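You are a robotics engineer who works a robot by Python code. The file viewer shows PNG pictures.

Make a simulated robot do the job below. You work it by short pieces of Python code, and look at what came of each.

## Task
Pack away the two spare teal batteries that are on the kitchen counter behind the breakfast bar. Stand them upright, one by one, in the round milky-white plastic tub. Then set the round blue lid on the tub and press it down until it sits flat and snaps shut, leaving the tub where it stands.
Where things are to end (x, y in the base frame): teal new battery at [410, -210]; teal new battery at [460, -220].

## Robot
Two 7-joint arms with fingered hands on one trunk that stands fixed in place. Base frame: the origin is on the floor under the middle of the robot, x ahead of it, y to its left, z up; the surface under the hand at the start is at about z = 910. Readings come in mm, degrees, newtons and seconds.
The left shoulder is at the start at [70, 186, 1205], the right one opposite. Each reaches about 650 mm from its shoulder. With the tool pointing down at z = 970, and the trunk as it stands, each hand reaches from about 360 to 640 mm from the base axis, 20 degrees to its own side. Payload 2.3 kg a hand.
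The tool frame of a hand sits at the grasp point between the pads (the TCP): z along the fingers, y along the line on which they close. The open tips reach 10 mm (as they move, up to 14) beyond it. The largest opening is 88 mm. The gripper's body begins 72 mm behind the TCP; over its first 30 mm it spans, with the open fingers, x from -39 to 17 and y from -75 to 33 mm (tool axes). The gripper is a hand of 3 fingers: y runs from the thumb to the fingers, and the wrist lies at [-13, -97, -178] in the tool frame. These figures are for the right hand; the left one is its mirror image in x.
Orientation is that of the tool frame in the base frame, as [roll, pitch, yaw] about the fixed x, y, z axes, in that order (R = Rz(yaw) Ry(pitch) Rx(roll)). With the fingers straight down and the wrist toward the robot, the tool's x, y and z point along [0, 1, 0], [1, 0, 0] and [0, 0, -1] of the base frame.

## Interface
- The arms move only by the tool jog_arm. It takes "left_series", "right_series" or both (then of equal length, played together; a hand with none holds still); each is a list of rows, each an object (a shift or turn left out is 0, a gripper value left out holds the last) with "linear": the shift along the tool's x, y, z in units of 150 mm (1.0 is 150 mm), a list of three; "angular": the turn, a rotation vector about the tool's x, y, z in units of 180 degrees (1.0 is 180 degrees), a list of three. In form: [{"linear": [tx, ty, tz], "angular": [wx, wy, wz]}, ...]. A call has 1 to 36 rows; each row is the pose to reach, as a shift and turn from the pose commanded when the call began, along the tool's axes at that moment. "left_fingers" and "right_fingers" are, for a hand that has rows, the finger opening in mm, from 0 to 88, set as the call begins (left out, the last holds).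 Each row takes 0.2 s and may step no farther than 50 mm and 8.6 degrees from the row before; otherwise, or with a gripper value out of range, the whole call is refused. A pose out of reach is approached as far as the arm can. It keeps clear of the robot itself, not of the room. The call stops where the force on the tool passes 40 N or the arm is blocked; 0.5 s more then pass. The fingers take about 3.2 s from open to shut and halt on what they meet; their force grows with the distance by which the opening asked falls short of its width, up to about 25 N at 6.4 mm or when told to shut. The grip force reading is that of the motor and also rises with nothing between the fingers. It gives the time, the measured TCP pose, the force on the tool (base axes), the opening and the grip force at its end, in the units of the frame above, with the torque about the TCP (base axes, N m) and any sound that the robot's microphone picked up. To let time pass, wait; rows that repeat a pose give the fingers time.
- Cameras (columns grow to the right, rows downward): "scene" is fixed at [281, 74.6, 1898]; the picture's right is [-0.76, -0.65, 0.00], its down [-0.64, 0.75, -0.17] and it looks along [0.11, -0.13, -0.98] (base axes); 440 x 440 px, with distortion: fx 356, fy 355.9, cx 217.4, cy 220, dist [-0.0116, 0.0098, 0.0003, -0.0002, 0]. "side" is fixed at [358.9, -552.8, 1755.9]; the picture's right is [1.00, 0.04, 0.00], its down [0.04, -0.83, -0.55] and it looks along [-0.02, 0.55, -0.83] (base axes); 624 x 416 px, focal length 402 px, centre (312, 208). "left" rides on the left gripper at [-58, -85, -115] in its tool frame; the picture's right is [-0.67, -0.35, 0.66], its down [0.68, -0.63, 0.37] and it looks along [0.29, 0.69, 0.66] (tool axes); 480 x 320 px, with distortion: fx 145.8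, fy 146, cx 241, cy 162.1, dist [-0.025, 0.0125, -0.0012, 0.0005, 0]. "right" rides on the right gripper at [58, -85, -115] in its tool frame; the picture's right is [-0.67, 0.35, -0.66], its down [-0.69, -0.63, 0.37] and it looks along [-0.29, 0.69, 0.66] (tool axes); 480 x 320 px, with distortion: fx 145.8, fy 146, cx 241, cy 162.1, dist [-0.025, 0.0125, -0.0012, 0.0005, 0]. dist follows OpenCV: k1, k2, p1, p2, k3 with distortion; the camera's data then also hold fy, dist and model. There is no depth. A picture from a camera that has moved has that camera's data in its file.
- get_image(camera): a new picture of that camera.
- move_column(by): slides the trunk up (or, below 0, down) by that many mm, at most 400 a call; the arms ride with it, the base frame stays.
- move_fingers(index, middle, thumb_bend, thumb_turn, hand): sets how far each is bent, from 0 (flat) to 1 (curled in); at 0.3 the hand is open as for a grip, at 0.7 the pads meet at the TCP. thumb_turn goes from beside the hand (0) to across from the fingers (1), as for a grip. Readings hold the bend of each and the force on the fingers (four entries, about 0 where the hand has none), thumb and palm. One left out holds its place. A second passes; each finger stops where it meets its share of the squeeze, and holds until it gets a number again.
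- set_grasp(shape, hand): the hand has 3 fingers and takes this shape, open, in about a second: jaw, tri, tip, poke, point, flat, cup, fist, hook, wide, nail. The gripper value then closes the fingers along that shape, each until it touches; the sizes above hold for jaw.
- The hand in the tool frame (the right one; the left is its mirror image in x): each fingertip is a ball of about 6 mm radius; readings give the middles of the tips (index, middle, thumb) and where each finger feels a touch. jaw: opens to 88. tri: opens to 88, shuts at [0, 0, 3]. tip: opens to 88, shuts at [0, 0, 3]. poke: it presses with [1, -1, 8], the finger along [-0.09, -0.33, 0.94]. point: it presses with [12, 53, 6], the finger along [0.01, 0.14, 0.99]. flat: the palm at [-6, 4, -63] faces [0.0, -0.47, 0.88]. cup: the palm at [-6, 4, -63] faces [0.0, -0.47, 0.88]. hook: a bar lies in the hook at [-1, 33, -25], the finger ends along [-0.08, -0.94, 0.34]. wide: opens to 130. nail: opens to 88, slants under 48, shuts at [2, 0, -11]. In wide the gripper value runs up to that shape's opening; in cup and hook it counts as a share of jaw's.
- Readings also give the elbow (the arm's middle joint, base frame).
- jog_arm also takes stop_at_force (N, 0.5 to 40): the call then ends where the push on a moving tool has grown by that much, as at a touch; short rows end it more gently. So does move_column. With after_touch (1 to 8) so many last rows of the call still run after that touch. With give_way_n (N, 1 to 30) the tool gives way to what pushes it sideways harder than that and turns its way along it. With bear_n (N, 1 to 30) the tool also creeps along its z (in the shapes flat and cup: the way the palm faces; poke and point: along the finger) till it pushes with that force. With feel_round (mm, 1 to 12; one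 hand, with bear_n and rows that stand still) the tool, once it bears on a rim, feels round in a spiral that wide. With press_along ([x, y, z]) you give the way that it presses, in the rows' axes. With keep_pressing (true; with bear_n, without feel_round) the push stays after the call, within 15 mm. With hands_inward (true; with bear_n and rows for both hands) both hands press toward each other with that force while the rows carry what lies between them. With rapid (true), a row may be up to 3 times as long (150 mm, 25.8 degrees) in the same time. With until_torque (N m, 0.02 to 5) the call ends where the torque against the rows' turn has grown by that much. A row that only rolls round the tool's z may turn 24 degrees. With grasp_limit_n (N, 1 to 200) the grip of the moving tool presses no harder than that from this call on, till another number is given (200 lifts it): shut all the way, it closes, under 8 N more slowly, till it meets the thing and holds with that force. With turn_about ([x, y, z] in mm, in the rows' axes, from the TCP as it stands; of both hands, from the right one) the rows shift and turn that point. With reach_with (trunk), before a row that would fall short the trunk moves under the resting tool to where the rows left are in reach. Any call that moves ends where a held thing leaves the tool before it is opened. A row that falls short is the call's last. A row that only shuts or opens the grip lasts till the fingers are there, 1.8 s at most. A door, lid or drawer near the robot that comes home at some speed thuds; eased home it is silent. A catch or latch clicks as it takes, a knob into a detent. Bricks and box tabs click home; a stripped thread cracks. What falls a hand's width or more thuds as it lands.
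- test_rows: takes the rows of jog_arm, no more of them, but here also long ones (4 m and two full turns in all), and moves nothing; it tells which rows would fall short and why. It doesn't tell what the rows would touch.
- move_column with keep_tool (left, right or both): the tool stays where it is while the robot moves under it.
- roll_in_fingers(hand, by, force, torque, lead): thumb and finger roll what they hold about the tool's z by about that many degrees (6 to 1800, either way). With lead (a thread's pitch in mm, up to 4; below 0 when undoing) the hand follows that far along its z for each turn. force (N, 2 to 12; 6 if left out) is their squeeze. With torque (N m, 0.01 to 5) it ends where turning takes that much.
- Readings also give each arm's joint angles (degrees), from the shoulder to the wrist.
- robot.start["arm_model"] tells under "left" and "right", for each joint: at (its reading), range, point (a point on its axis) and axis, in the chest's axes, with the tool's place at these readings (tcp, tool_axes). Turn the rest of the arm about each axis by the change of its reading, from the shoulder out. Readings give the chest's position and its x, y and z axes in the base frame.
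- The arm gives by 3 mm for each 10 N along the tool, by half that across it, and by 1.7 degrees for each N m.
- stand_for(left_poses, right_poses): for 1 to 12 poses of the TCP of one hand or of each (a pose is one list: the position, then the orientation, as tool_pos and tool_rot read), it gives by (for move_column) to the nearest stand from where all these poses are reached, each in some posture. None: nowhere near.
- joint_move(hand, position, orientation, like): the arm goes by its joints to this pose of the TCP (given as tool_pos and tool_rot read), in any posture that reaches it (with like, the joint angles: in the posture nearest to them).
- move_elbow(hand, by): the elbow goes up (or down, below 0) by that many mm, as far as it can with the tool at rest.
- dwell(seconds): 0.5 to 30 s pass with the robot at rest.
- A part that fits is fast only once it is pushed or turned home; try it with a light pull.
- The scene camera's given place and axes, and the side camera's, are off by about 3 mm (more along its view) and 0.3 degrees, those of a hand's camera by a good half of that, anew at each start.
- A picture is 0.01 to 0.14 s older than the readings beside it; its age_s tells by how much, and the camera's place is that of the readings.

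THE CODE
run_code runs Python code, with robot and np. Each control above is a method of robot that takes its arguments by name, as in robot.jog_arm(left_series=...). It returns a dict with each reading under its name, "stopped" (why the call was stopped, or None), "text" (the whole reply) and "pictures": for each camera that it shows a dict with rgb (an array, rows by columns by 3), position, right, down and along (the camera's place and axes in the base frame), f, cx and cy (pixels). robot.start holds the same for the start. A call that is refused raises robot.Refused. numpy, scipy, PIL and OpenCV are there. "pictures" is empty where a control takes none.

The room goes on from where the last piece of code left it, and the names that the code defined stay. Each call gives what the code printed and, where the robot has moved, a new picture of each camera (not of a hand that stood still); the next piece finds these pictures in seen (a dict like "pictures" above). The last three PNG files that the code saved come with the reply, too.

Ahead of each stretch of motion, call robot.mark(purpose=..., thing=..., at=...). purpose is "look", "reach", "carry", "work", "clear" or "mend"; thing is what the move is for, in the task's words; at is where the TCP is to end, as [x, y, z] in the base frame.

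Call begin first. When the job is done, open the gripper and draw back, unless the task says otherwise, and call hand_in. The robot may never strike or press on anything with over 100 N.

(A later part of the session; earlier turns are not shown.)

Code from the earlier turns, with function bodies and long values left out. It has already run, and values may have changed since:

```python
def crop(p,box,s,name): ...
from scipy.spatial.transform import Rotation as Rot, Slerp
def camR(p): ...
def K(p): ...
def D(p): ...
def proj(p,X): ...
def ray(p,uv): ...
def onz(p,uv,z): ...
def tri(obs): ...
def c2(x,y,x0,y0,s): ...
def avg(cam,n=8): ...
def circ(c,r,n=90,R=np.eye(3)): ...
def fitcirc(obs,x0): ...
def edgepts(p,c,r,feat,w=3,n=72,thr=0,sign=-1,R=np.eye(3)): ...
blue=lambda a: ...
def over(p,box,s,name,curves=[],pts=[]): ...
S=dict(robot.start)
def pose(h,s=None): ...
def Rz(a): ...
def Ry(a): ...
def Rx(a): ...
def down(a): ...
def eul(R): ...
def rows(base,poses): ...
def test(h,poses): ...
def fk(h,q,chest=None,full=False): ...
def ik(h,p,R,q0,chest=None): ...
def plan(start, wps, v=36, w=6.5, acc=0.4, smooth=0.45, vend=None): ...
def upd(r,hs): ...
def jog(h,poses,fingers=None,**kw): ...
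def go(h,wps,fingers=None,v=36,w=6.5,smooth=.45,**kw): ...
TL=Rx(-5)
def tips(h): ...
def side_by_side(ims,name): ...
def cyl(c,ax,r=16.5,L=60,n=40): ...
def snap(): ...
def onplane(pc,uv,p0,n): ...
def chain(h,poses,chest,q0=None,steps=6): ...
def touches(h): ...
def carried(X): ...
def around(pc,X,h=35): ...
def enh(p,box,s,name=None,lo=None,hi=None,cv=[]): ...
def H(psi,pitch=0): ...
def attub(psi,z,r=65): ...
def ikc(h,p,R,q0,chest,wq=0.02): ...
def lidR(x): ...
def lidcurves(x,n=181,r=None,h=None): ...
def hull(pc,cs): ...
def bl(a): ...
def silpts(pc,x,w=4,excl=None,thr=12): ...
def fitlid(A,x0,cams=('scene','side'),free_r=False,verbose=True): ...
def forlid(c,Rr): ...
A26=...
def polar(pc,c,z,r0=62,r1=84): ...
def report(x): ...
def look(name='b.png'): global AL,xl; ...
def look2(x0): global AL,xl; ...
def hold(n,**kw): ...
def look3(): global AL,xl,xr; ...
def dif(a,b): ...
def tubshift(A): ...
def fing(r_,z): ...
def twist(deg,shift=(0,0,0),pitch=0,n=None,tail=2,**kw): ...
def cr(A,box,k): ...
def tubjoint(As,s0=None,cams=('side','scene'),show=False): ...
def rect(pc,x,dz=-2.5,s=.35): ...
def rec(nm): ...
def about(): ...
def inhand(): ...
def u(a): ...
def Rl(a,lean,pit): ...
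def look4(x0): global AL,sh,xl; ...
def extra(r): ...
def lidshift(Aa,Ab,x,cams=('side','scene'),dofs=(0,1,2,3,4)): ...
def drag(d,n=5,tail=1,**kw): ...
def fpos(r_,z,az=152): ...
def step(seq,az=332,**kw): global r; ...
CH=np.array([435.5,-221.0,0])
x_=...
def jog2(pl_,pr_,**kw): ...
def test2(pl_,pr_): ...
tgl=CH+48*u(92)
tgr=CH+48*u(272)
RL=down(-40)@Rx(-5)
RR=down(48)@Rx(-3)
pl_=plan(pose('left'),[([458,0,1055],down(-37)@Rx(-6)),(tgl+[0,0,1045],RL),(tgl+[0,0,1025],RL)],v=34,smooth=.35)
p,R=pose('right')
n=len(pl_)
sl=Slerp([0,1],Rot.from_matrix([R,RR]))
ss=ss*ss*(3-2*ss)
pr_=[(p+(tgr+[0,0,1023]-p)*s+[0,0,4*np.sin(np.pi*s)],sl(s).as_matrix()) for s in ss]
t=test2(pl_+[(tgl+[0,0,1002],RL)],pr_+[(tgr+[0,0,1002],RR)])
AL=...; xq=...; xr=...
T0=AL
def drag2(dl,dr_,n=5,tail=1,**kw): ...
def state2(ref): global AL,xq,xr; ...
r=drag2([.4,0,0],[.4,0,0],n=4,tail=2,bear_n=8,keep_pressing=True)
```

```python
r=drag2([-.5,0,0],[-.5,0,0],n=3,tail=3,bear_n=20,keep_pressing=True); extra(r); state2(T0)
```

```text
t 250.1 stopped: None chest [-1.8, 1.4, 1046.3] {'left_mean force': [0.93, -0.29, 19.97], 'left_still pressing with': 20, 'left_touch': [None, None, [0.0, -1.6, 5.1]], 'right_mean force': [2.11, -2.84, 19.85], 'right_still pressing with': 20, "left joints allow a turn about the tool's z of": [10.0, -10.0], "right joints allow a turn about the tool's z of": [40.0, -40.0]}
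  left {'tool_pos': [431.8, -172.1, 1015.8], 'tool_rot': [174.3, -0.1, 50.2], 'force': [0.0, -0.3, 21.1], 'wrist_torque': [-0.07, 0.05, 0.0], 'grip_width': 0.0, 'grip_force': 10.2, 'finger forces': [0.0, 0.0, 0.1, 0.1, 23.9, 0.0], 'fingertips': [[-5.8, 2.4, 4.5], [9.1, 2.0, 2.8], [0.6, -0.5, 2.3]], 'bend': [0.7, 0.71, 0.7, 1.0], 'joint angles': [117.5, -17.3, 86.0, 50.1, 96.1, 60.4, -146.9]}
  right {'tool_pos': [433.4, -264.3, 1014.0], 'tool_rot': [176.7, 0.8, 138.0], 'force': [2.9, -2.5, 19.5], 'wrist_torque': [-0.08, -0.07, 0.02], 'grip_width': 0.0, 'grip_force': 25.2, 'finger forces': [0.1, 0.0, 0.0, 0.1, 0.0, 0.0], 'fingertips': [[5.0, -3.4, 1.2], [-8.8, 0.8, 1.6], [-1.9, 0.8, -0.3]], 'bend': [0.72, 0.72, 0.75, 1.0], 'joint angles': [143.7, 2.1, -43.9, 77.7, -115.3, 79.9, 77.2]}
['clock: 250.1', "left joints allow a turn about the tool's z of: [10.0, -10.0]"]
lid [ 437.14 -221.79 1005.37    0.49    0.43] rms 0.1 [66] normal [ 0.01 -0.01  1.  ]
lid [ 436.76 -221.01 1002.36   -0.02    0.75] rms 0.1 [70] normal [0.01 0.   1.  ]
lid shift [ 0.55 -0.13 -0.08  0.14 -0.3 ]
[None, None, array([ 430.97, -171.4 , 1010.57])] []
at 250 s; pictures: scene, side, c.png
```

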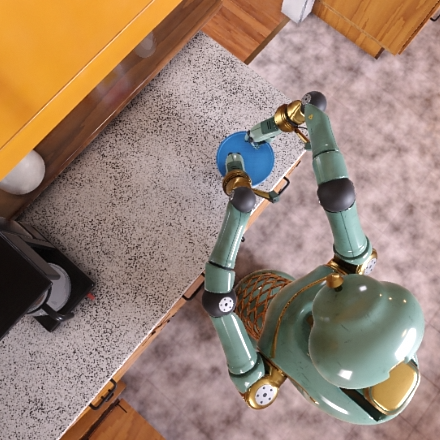

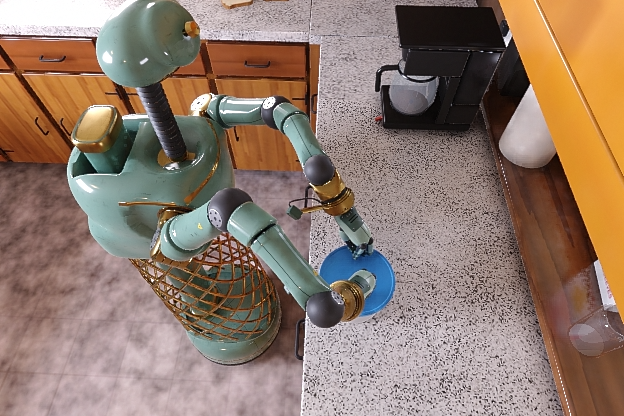

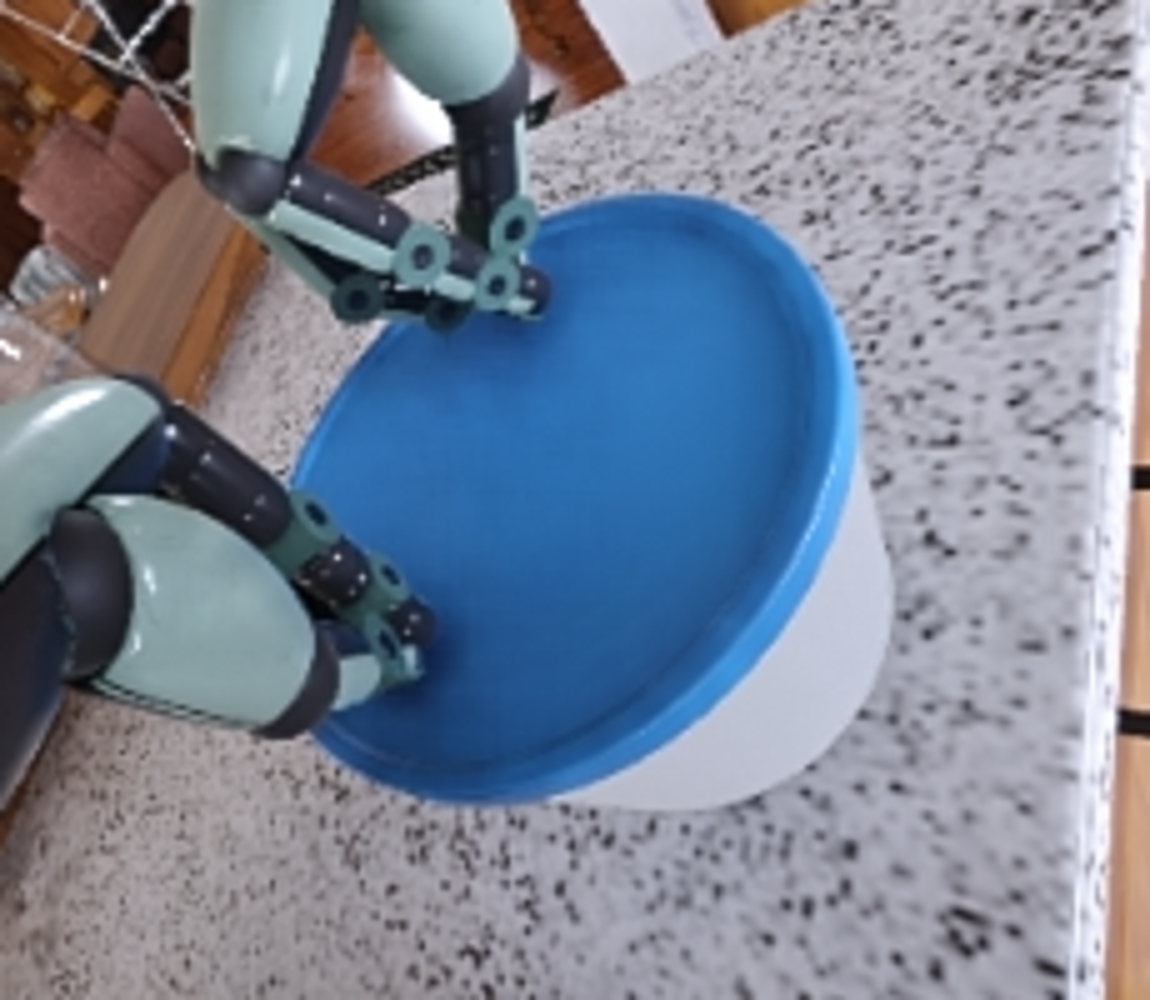

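```python
r=drag2([.8,-.2,0],[1.2,-.8,0],n=3,tail=3,bear_n=30,keep_pressing=True); extra(r); state2(T0)
```

```text
t 251.8 stopped: None chest [-6.4, 1.7, 1047.1] {'left_mean force': [1.43, -0.51, 30.35], 'left_still pressing with': 30, 'left_touch': [[-5.8, 3.9, 6.5], [6.2, 0.6, 6.8], [-1.1, -0.4, 5.1]], 'right_mean force': [3.84, -5.76, 30.93], 'right_still pressing with': 30, 'right_touch': [None, [-6.1, 0.0, 5.4], [-2.4, -1.5, 2.3]], "left joints allow a turn about the tool's z of": [10.0, -10.0], "right joints allow a turn about the tool's z of": [40.0, -40.0]}
  left {'tool_pos': [431.5, -171.7, 1015.7], 'tool_rot': [173.8, 0.0, 50.1], 'force': [1.5, -2.0, 29.6], 'wrist_torque': [-0.1, 0.0, 0.03], 'grip_width': 0.0, 'grip_force': 10.4, 'finger forces': [20.6, 8.8, 0.1, 0.0, 24.6, 0.0], 'fingertips': [[-5.8, 2.4, 4.5], [9.1, 2.0, 2.8], [1.0, 0.1, 0.5]], 'bend': [0.69, 0.71, 0.7, 1.0], 'joint angles': [116.8, -17.3, 86.0, 49.3, 96.0, 59.8, -147.8]}
  right {'tool_pos': [433.2, -264.2, 1013.9], 'tool_rot': [176.5, 1.1, 138.0], 'force': [2.8, -4.1, 32.0], 'wrist_torque': [-0.06, 0.0, 0.02], 'grip_width': 0.0, 'grip_force': 24.8, 'finger forces': [0.0, 25.5, 0.0, 0.0, 39.0, 0.0], 'fingertips': [[5.0, -3.4, 1.2], [-8.8, 0.8, 1.6], [-1.9, 0.8, -0.3]], 'bend': [0.72, 0.72, 0.75, 1.0], 'joint angles': [142.8, 2.4, -43.7, 76.6, -115.0, 79.7, 77.5]}
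['clock: 251.8', "left joints allow a turn about the tool's z of: [10.0, -10.0]"]
lid [ 436.43 -221.84 1005.28    0.21    0.4 ] rms 0.09 [66] normal [ 0.01 -0.    1.  ]
lid [ 436.9  -221.49 1004.42   -0.1     0.82] rms 0.1 [70] normal [0.01 0.   1.  ]
lid shift [ 0.55  0.13  0.11 -0.25 -0.06]
[array([ 431.29, -179.09, 1009.66]), array([ 436.5, -167.8, 1009. ]), array([ 430.91, -172.64, 1010.59])] [None, array([ 438.03, -268.11, 1008.63]), array([ 434.11, -266.84, 1011.56])]
at 252 s; pictures: scene, side, c.png
```

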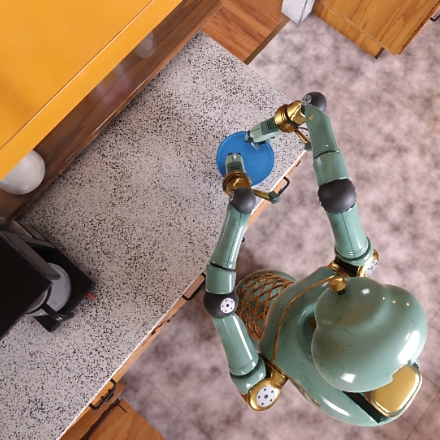

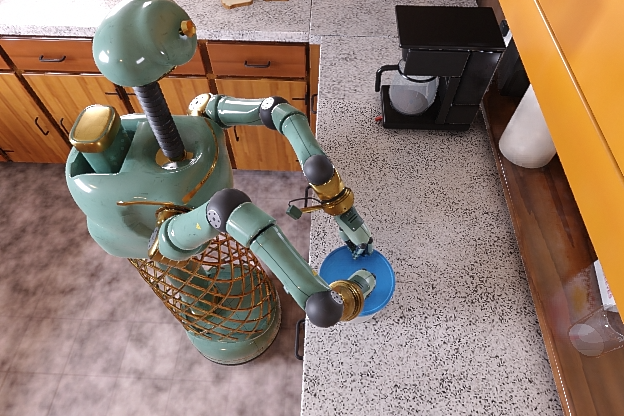

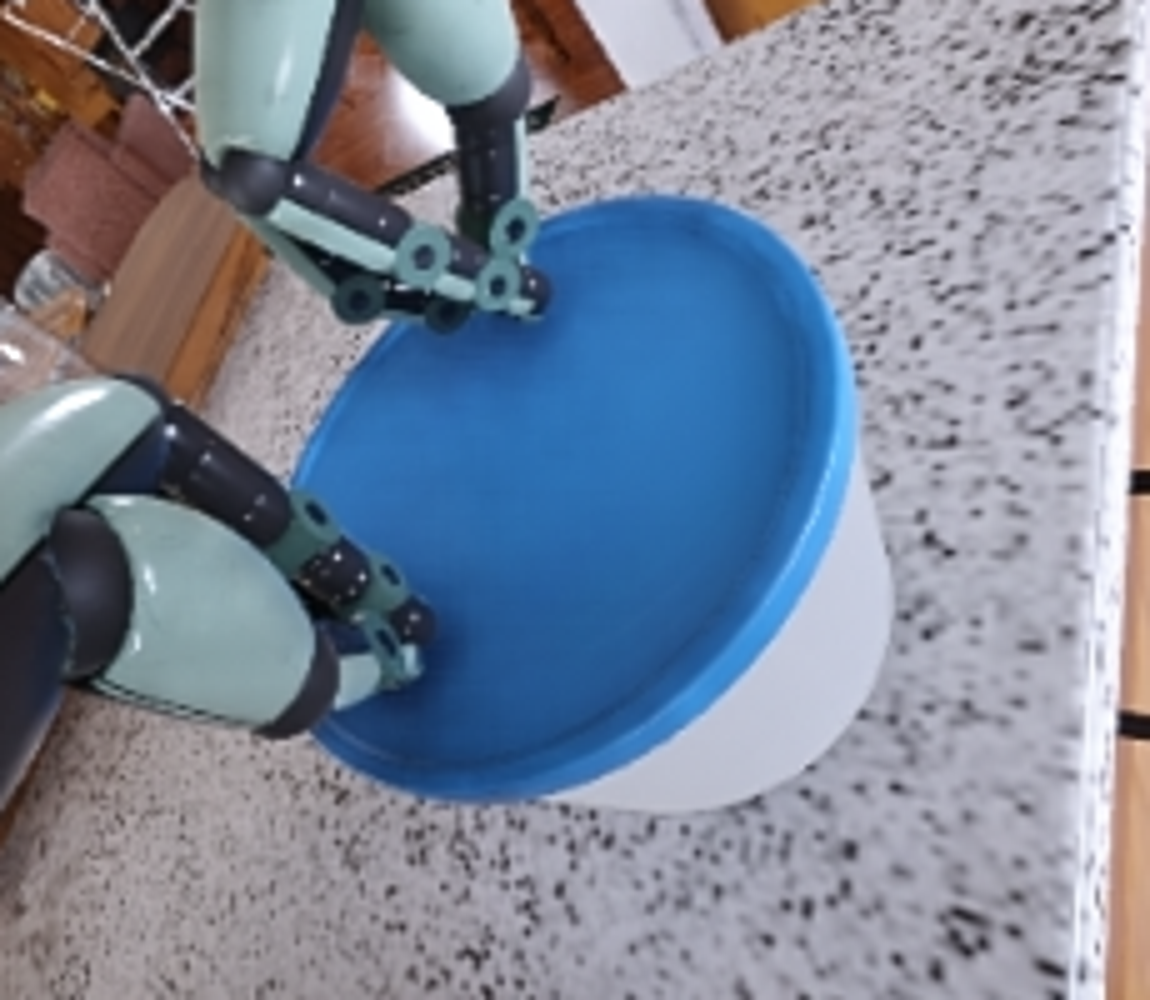

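```python
robot.mark(purpose='mend',thing='round blue lid',at=[470,-286,1014])
def lift2(seq,dl=(0,0,0),dr_=(0,0,0),**kw):
    (a,A_),(b,B_)=pose('left'),pose('right')
    return jog2([(a+np.array(dl)*min(1,z/13)+[0,0,z],A_) for z in seq],[(b+np.array(dr_)*min(1,z/13)+[0,0,z],B_) for z in seq],**kw)
r=lift2((3,8,13,18,23),(-2.5,.5,0),(-3,1.8,0)); extra(r)
AX=100; th=np.array([0,-31,2.5]); CH=np.array([436,-221.5,0])
RL=down(-42)@Rx(-22); RR=down(56)@Rx(-22)
def tpos(h,r_,z,da=0):
    Rh=RL if h=='left' else RR
    return (CH+r_*u(AX+da+(0 if h=='left' else 180))+[0,0,z]-Rh@th,Rh)
def plan2(Wl,Wr,**kw):
    a=plan(pose('left'),Wl,**kw); b=plan(pose('right'),Wr,**kw); n=max(len(a),len(b))
    return a+[a[-1]]*(n-len(a)),b+[b[-1]]*(n-len(b))
pl_,pr_=plan2([tpos('left',93,1021),tpos('left',90,1002)],[tpos('right',93,1021),tpos('right',90,1002)],v=8,w=3.5,smooth=.3)
t=test2(pl_+[tpos('left',80,1002),tpos('left',80,1025,-6),tpos('left',80,998,6)],pr_+[tpos('right',80,1002),tpos('right',80,1025,-6),tpos('right',80,998,6)]); print(t,len(pl_))
state2(T0)
```

```text
t 254.0 stopped: None chest [5.5, -2.8, 1045.1] {"left joints allow a turn about the tool's z of": [10.0, -10.0], "right joints allow a turn about the tool's z of": [40.0, -40.0]}
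  left {'tool_pos': [434.7, -175.3, 1023.8], 'tool_rot': [175.0, -0.2, 49.9], 'force': [0.1, -0.3, -0.2], 'wrist_torque': [-0.03, 0.02, 0.01], 'grip_width': 0.0, 'grip_force': 2.8, 'finger forces': [0.1, 0.0, 0.0, 0.0, 0.0, 0.1], 'fingertips': [[-5.5, 2.6, 2.9], [9.2, 2.0, 2.9], [1.2, -4.1, 1.6]], 'bend': [0.7, 0.71, 0.72, 1.0], 'joint angles': [119.1, -18.2, 87.6, 47.9, 97.6, 62.7, -148.8]}
  right {'tool_pos': [434.6, -266.5, 1023.5], 'tool_rot': [176.9, 0.0, 137.8], 'force': [0.4, 0.6, -0.7], 'wrist_torque': [-0.01, 0.01, 0.04], 'grip_width': 0.0, 'grip_force': 2.6, 'finger forces': [0.1, 0.1, 0.0, 0.0, 0.1, 0.0], 'fingertips': [[6.2, 0.3, 3.0], [-9.4, 2.9, 4.4], [-2.3, -0.3, 0.7]], 'bend': [0.71, 0.71, 0.73, 1.0], 'joint angles': [145.7, 1.0, -44.9, 77.8, -116.0, 81.8, 78.7]}
['clock: 254.0', "left joints allow a turn about the tool's z of: [10.0, -10.0]"]
every row is in reach
left fingertips at the last pose, as now bent (base frame): [[432.0, -170.0, 1010.0], [443.0, -158.0, 1010.0], [432.0, -160.0, 1010.0]]
right fingertips at the last pose, as now bent (base frame): [[468.0, -269.0, 1009.0], [484.0, -277.0, 1009.0], [475.0, -275.0, 1012.0]] 11
lid [ 438.44 -222.27 1005.86    0.77    4.72] rms 0.1 [64] normal [ 0.08 -0.01  1.  ]
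lid [ 438.09 -221.22 1002.64    0.49    5.12] rms 0.1 [71] normal [ 0.09 -0.01  1.  ]
lid shift [ 1.82 -0.38 -0.35  0.58  3.95]
[] []
at 254 s; pictures: scene, right, left, side, c.png
```

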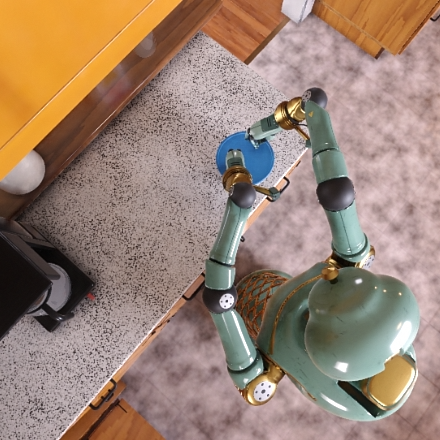

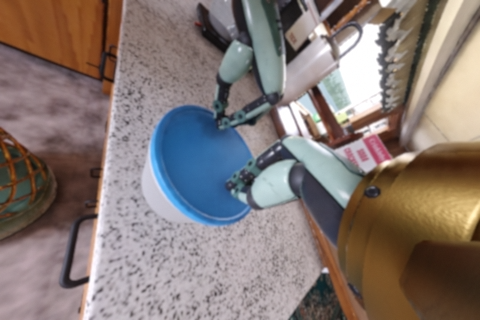

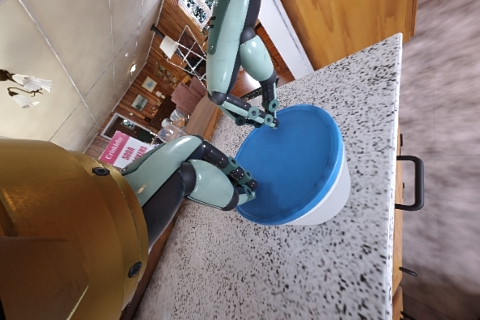

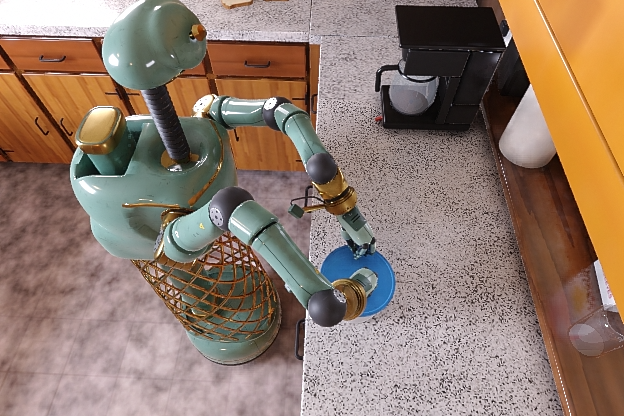

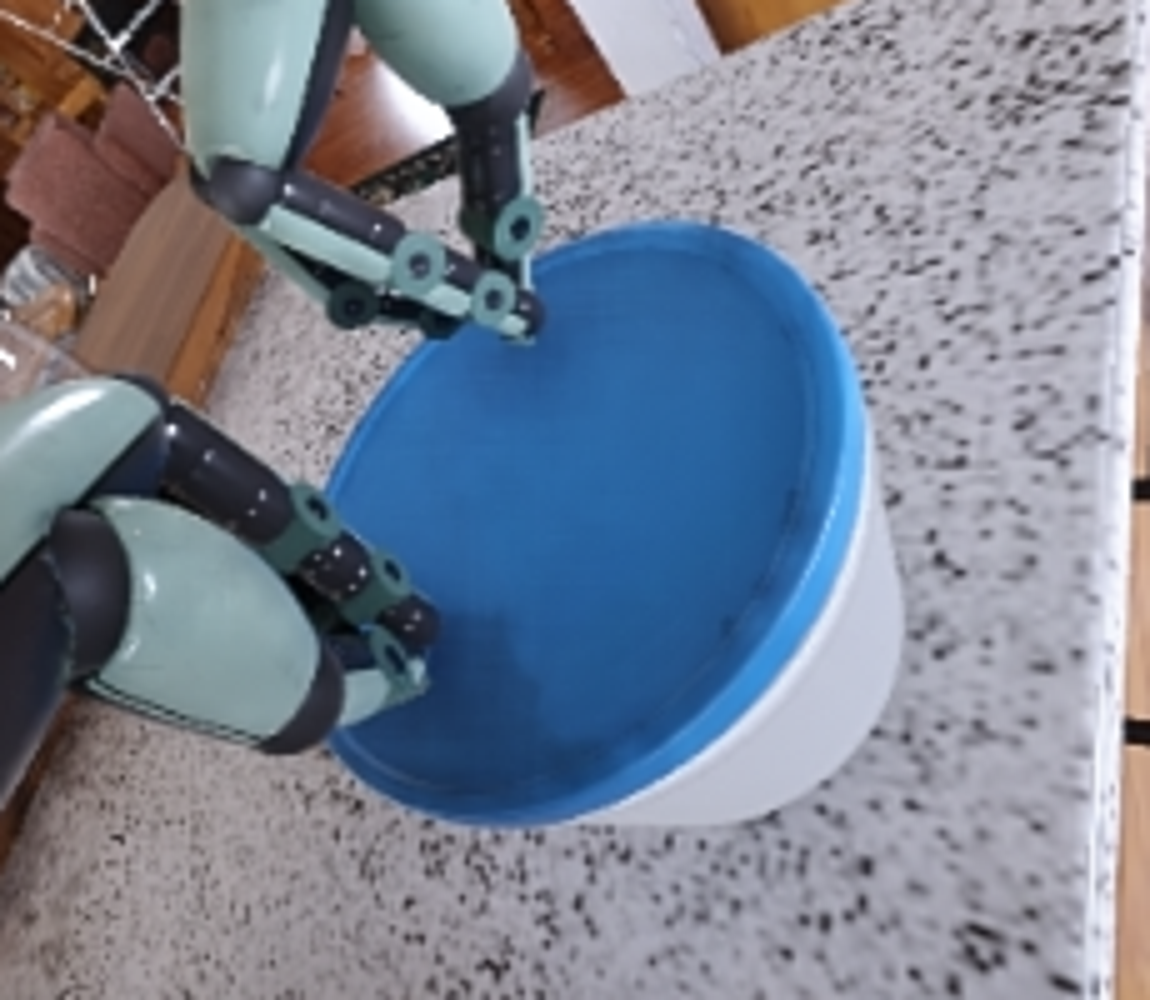

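```python
T1=AL
a=over(T1['left'],(280,110,370,235),11,None); b=over(T0['left'],(280,110,370,235),11,None)
side_by_side([a,b],'a.png')
ims=[]
for nm in ('A16','A17','A19','A20'):
    A_=globals()[nm]
    if 'right' in A_: ims.append(over(A_['right'],(100,60,380,320),3,None))
print(len(ims))
if ims: side_by_side(ims[-2:],'b.png')
over(A26['right'],(70,130,290,320),6,'c.png')
```

```text
4
at 254 s; pictures: a.png, b.png, c.png
```

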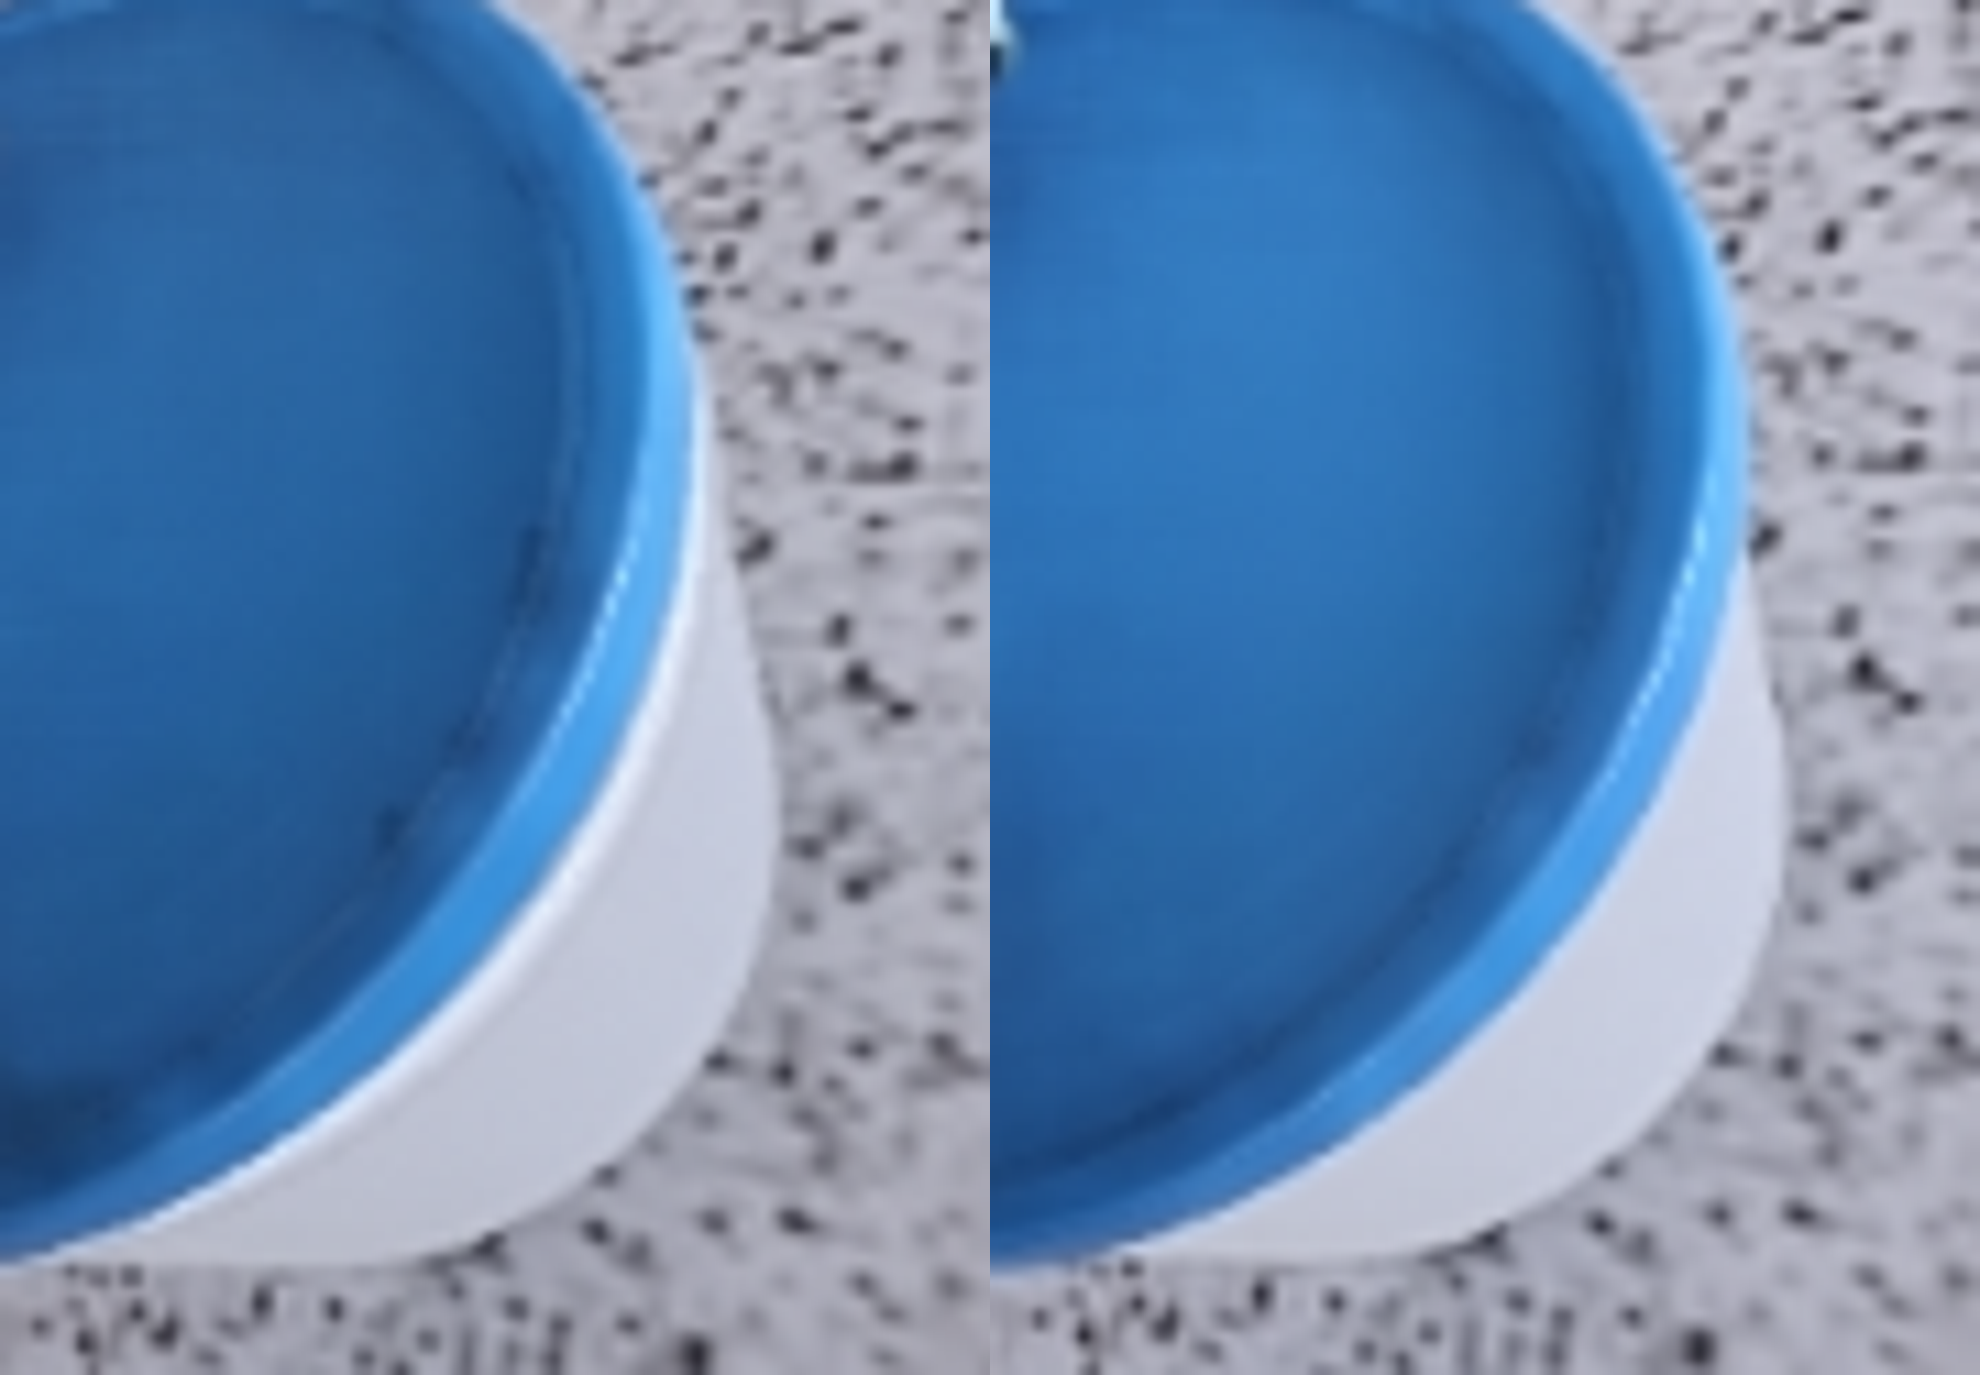

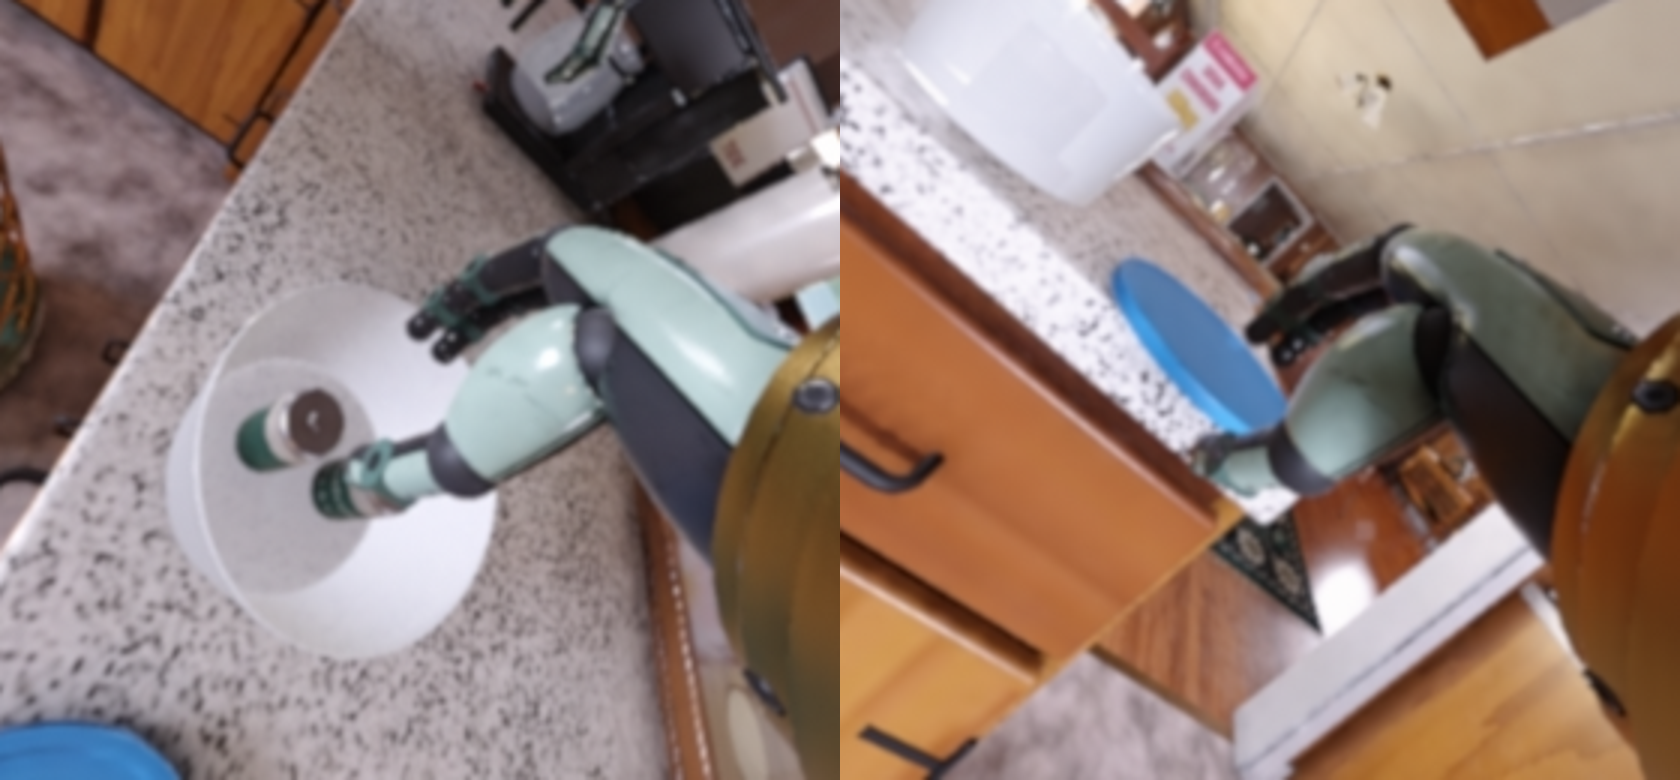

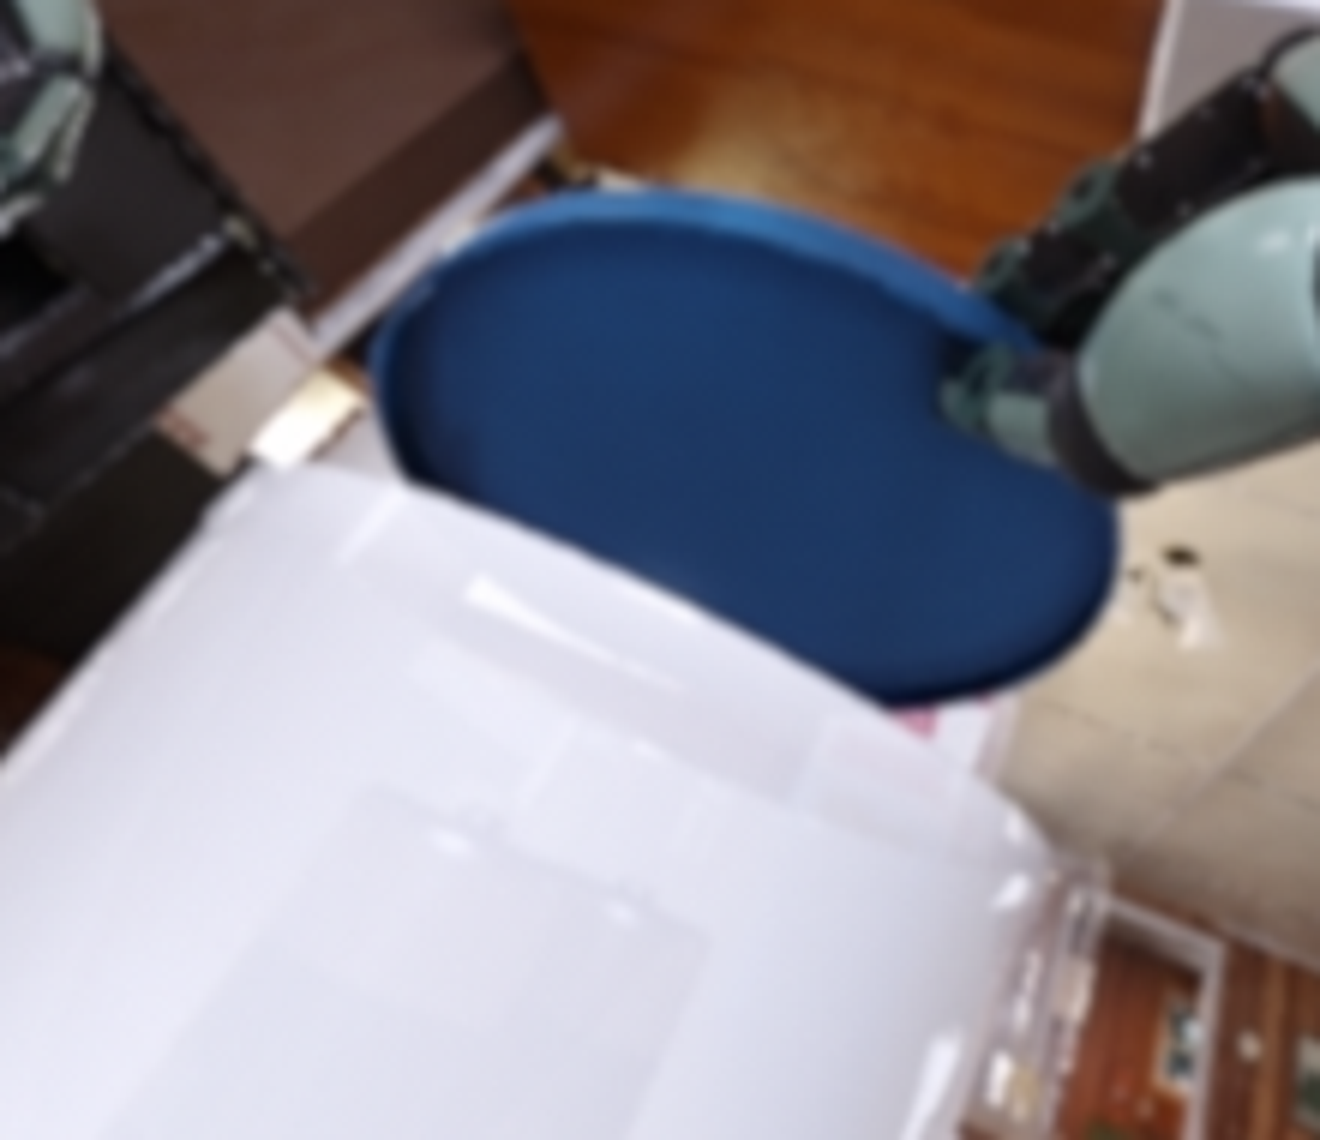

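```python
AX=97; CH=np.array([437.2,-221.7,0])
pl_,pr_=plan2([tpos('left',94,1022),tpos('left',90,1003.3)],[tpos('right',94,1022),tpos('right',90,1000.7)],v=8,w=3.0,smooth=.3)
t=test2(pl_,pr_); print(t,len(pl_))
if t.startswith('every'):
    r=jog2(pl_,pr_,left_fingers=50,right_fingers=50); extra(r)
    print(tips('left'),tips('right')); state2(T1)
    side_by_side([over(AL['left'],(200,110,400,280),5,None,[tips('left'),tips('right')]),over(AL['right'],(80,110,280,280),5,None,[tips('left'),tips('right')])],'c.png')
```

```text
every row is in reach
left fingertips at the last pose, as now bent (base frame): [[444.0, -157.0, 1015.0], [455.0, -145.0, 1015.0], [444.0, -148.0, 1015.0]]
right fingertips at the last pose, as now bent (base frame): [[459.0, -282.0, 1012.0], [474.0, -290.0, 1012.0], [466.0, -288.0, 1015.0]] 12
t 257.6 stopped: None chest [5.8, -2.9, 1045.1] {"left joints allow a turn about the tool's z of": [20.0, -50.0], "right joints allow a turn about the tool's z of": [90.0, -20.0]}
  left {'tool_pos': [447.2, -148.6, 1018.3], 'tool_rot': [158.1, 0.4, 48.0], 'force': [1.0, -0.1, -0.7], 'wrist_torque': [0.01, -0.01, -0.01], 'grip_width': 49.0, 'grip_force': 0.1, 'finger forces': [0.1, 0.0, 0.0, 0.0, 0.0, 0.0], 'fingertips': [[-4.7, 31.0, 3.8], [8.4, 30.9, 2.1], [-0.3, -31.4, 1.6]], 'bend': [0.47, 0.47, 0.49, 1.0], 'joint angles': [119.9, 1.8, 79.3, 84.6, 71.8, 42.2, -118.8]}
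  right {'tool_pos': [464.2, -286.9, 1015.7], 'tool_rot': [158.1, -0.3, 146.3], 'force': [-1.1, -0.3, -0.9], 'wrist_torque': [0.01, -0.02, 0.01], 'grip_width': 52.5, 'grip_force': 0.0, 'finger forces': [0.0, 0.1, 0.0, 0.1, 0.0, 0.1], 'fingertips': [[4.4, 30.7, 4.2], [-9.2, 31.3, 3.9], [-1.3, -30.8, 3.3]], 'bend': [0.47, 0.47, 0.46, 1.0], 'joint angles': [136.1, 20.7, -37.3, 60.2, -109.5, 90.1, 70.8]}
['clock: 257.6', "left joints allow a turn about the tool's z of: [20.0, -50.0]"]
[[ 466.52 -172.25 1026.37]
 [ 474.75 -162.02 1027.82]
 [ 425.73 -129.8  1005.11]] [[ 477.25 -259.48 1023.28]
 [ 488.81 -266.66 1023.71]
 [ 450.05 -310.33 1001.14]]
lid [ 438.8  -222.63 1004.98    0.88    4.59] rms 0.11 [80] normal [ 0.08 -0.02  1.  ]
lid [ 439.5  -220.71 1004.16    0.62    4.53] rms 0.09 [73] normal [ 0.08 -0.01  1.  ]
lid shift [0.05 0.02 0.21 0.04 0.24]
[] []
at 258 s; pictures: scene, right, left, side, c.png
```

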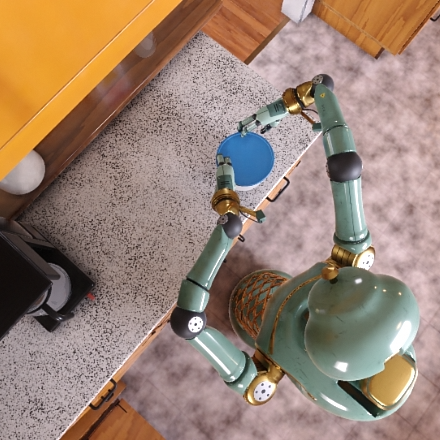

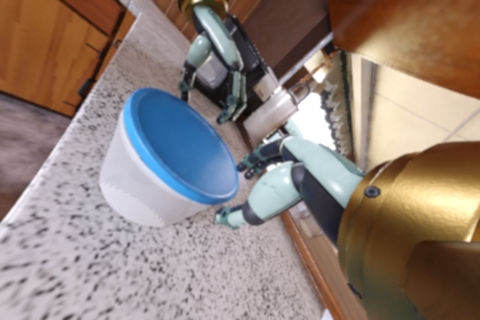

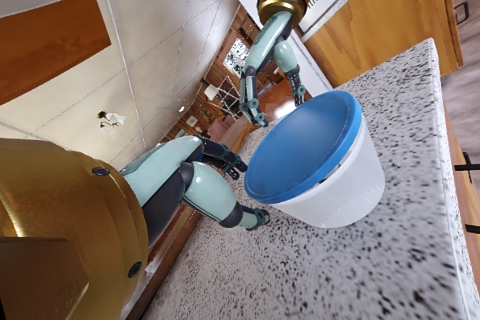

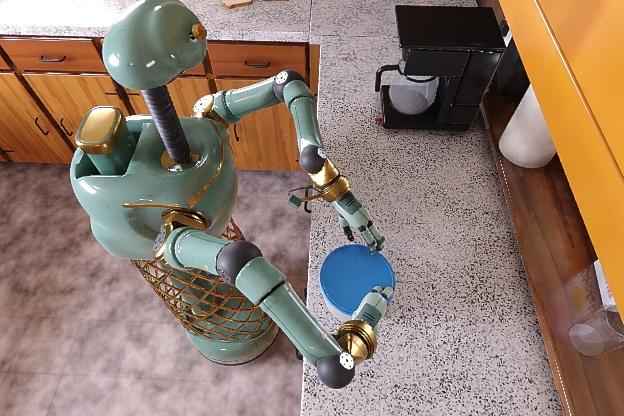

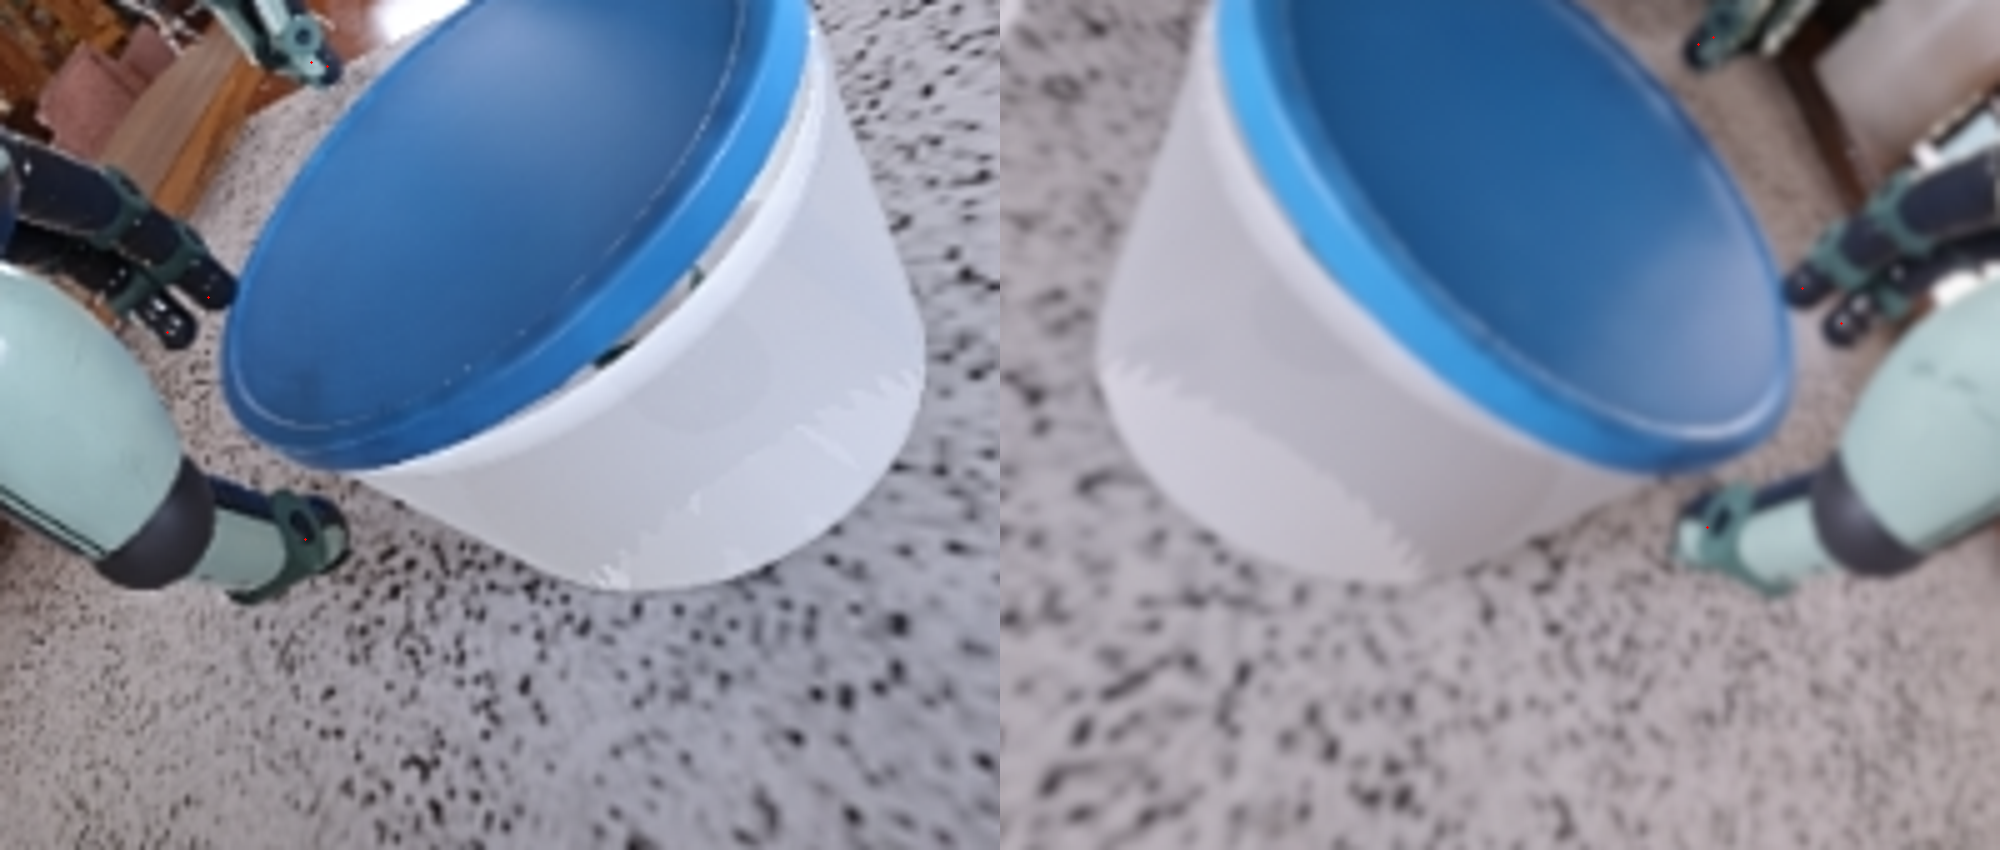

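```python
T2=AL
r=drag2(-u(97)*9.3+[1,0,-2],u(97)*6.2+[0,0,-.5],n=5,tail=0); extra(r)
def view2():
    print(tips('left')[2],tips('right')[2])
    side_by_side([over(AL['left'],(210,70,410,250),5,None,[tips('left')]),over(AL['right'],(80,70,280,250),5,None,[tips('right')])],'c.png')
state2(T2); view2()
```

```text
t 259.0 stopped: None chest [5.8, -2.9, 1045.1] {'left_touch': [None, None, [-3.3, -29.3, 4.1]], 'right_touch': [None, None, [3.8, -28.0, 3.1]], "left joints allow a turn about the tool's z of": [20.0, -50.0], "right joints allow a turn about the tool's z of": [80.0, -20.0]}
  left {'tool_pos': [449.0, -159.0, 1016.1], 'tool_rot': [158.1, 0.4, 48.0], 'force': [-0.4, 0.1, 0.0], 'wrist_torque': [0.03, 0.01, 0.01], 'grip_width': 49.4, 'grip_force': 0.1, 'finger forces': [0.0, 0.0, 0.0, 0.0, 0.6, 0.0], 'fingertips': [[-4.7, 31.0, 3.8], [8.4, 30.9, 2.1], [0.6, -32.2, 2.1]], 'bend': [0.47, 0.47, 0.48, 1.0], 'joint angles': [119.3, -0.7, 79.2, 81.4, 72.4, 41.9, -119.7]}
  right {'tool_pos': [463.8, -280.7, 1014.4], 'tool_rot': [158.1, -0.2, 146.4], 'force': [0.0, -0.8, 0.9], 'wrist_torque': [-0.01, 0.02, 0.0], 'grip_width': 52.9, 'grip_force': 0.0, 'finger forces': [0.0, 0.0, 0.0, 0.1, 0.8, 0.0], 'fingertips': [[4.4, 30.7, 4.2], [-9.2, 31.3, 3.9], [-1.1, -32.1, 2.7]], 'bend': [0.47, 0.47, 0.45, 1.0], 'joint angles': [137.1, 19.3, -37.2, 63.2, -109.2, 89.1, 69.7]}
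['clock: 259.0', "left joints allow a turn about the tool's z of: [20.0, -50.0]"]
lid [ 438.77 -223.8  1003.88    1.24    3.38] rms 0.1 [76] normal [ 0.06 -0.02  1.  ]
lid [ 439.74 -222.72 1005.42    0.93    3.31] rms 0.11 [70] normal [ 0.06 -0.02  1.  ]
lid shift [ 0.56 -0.72 -0.67  0.66 -1.26]
[None, None, array([ 427.66, -144.36, 1001.39])] [None, None, array([ 446.86, -299.25, 1001.09])]
[ 427.72 -139.16 1002.14] [ 448.75 -305.25  999.92]
at 259 s; pictures: scene, right, left, side, c.png
```

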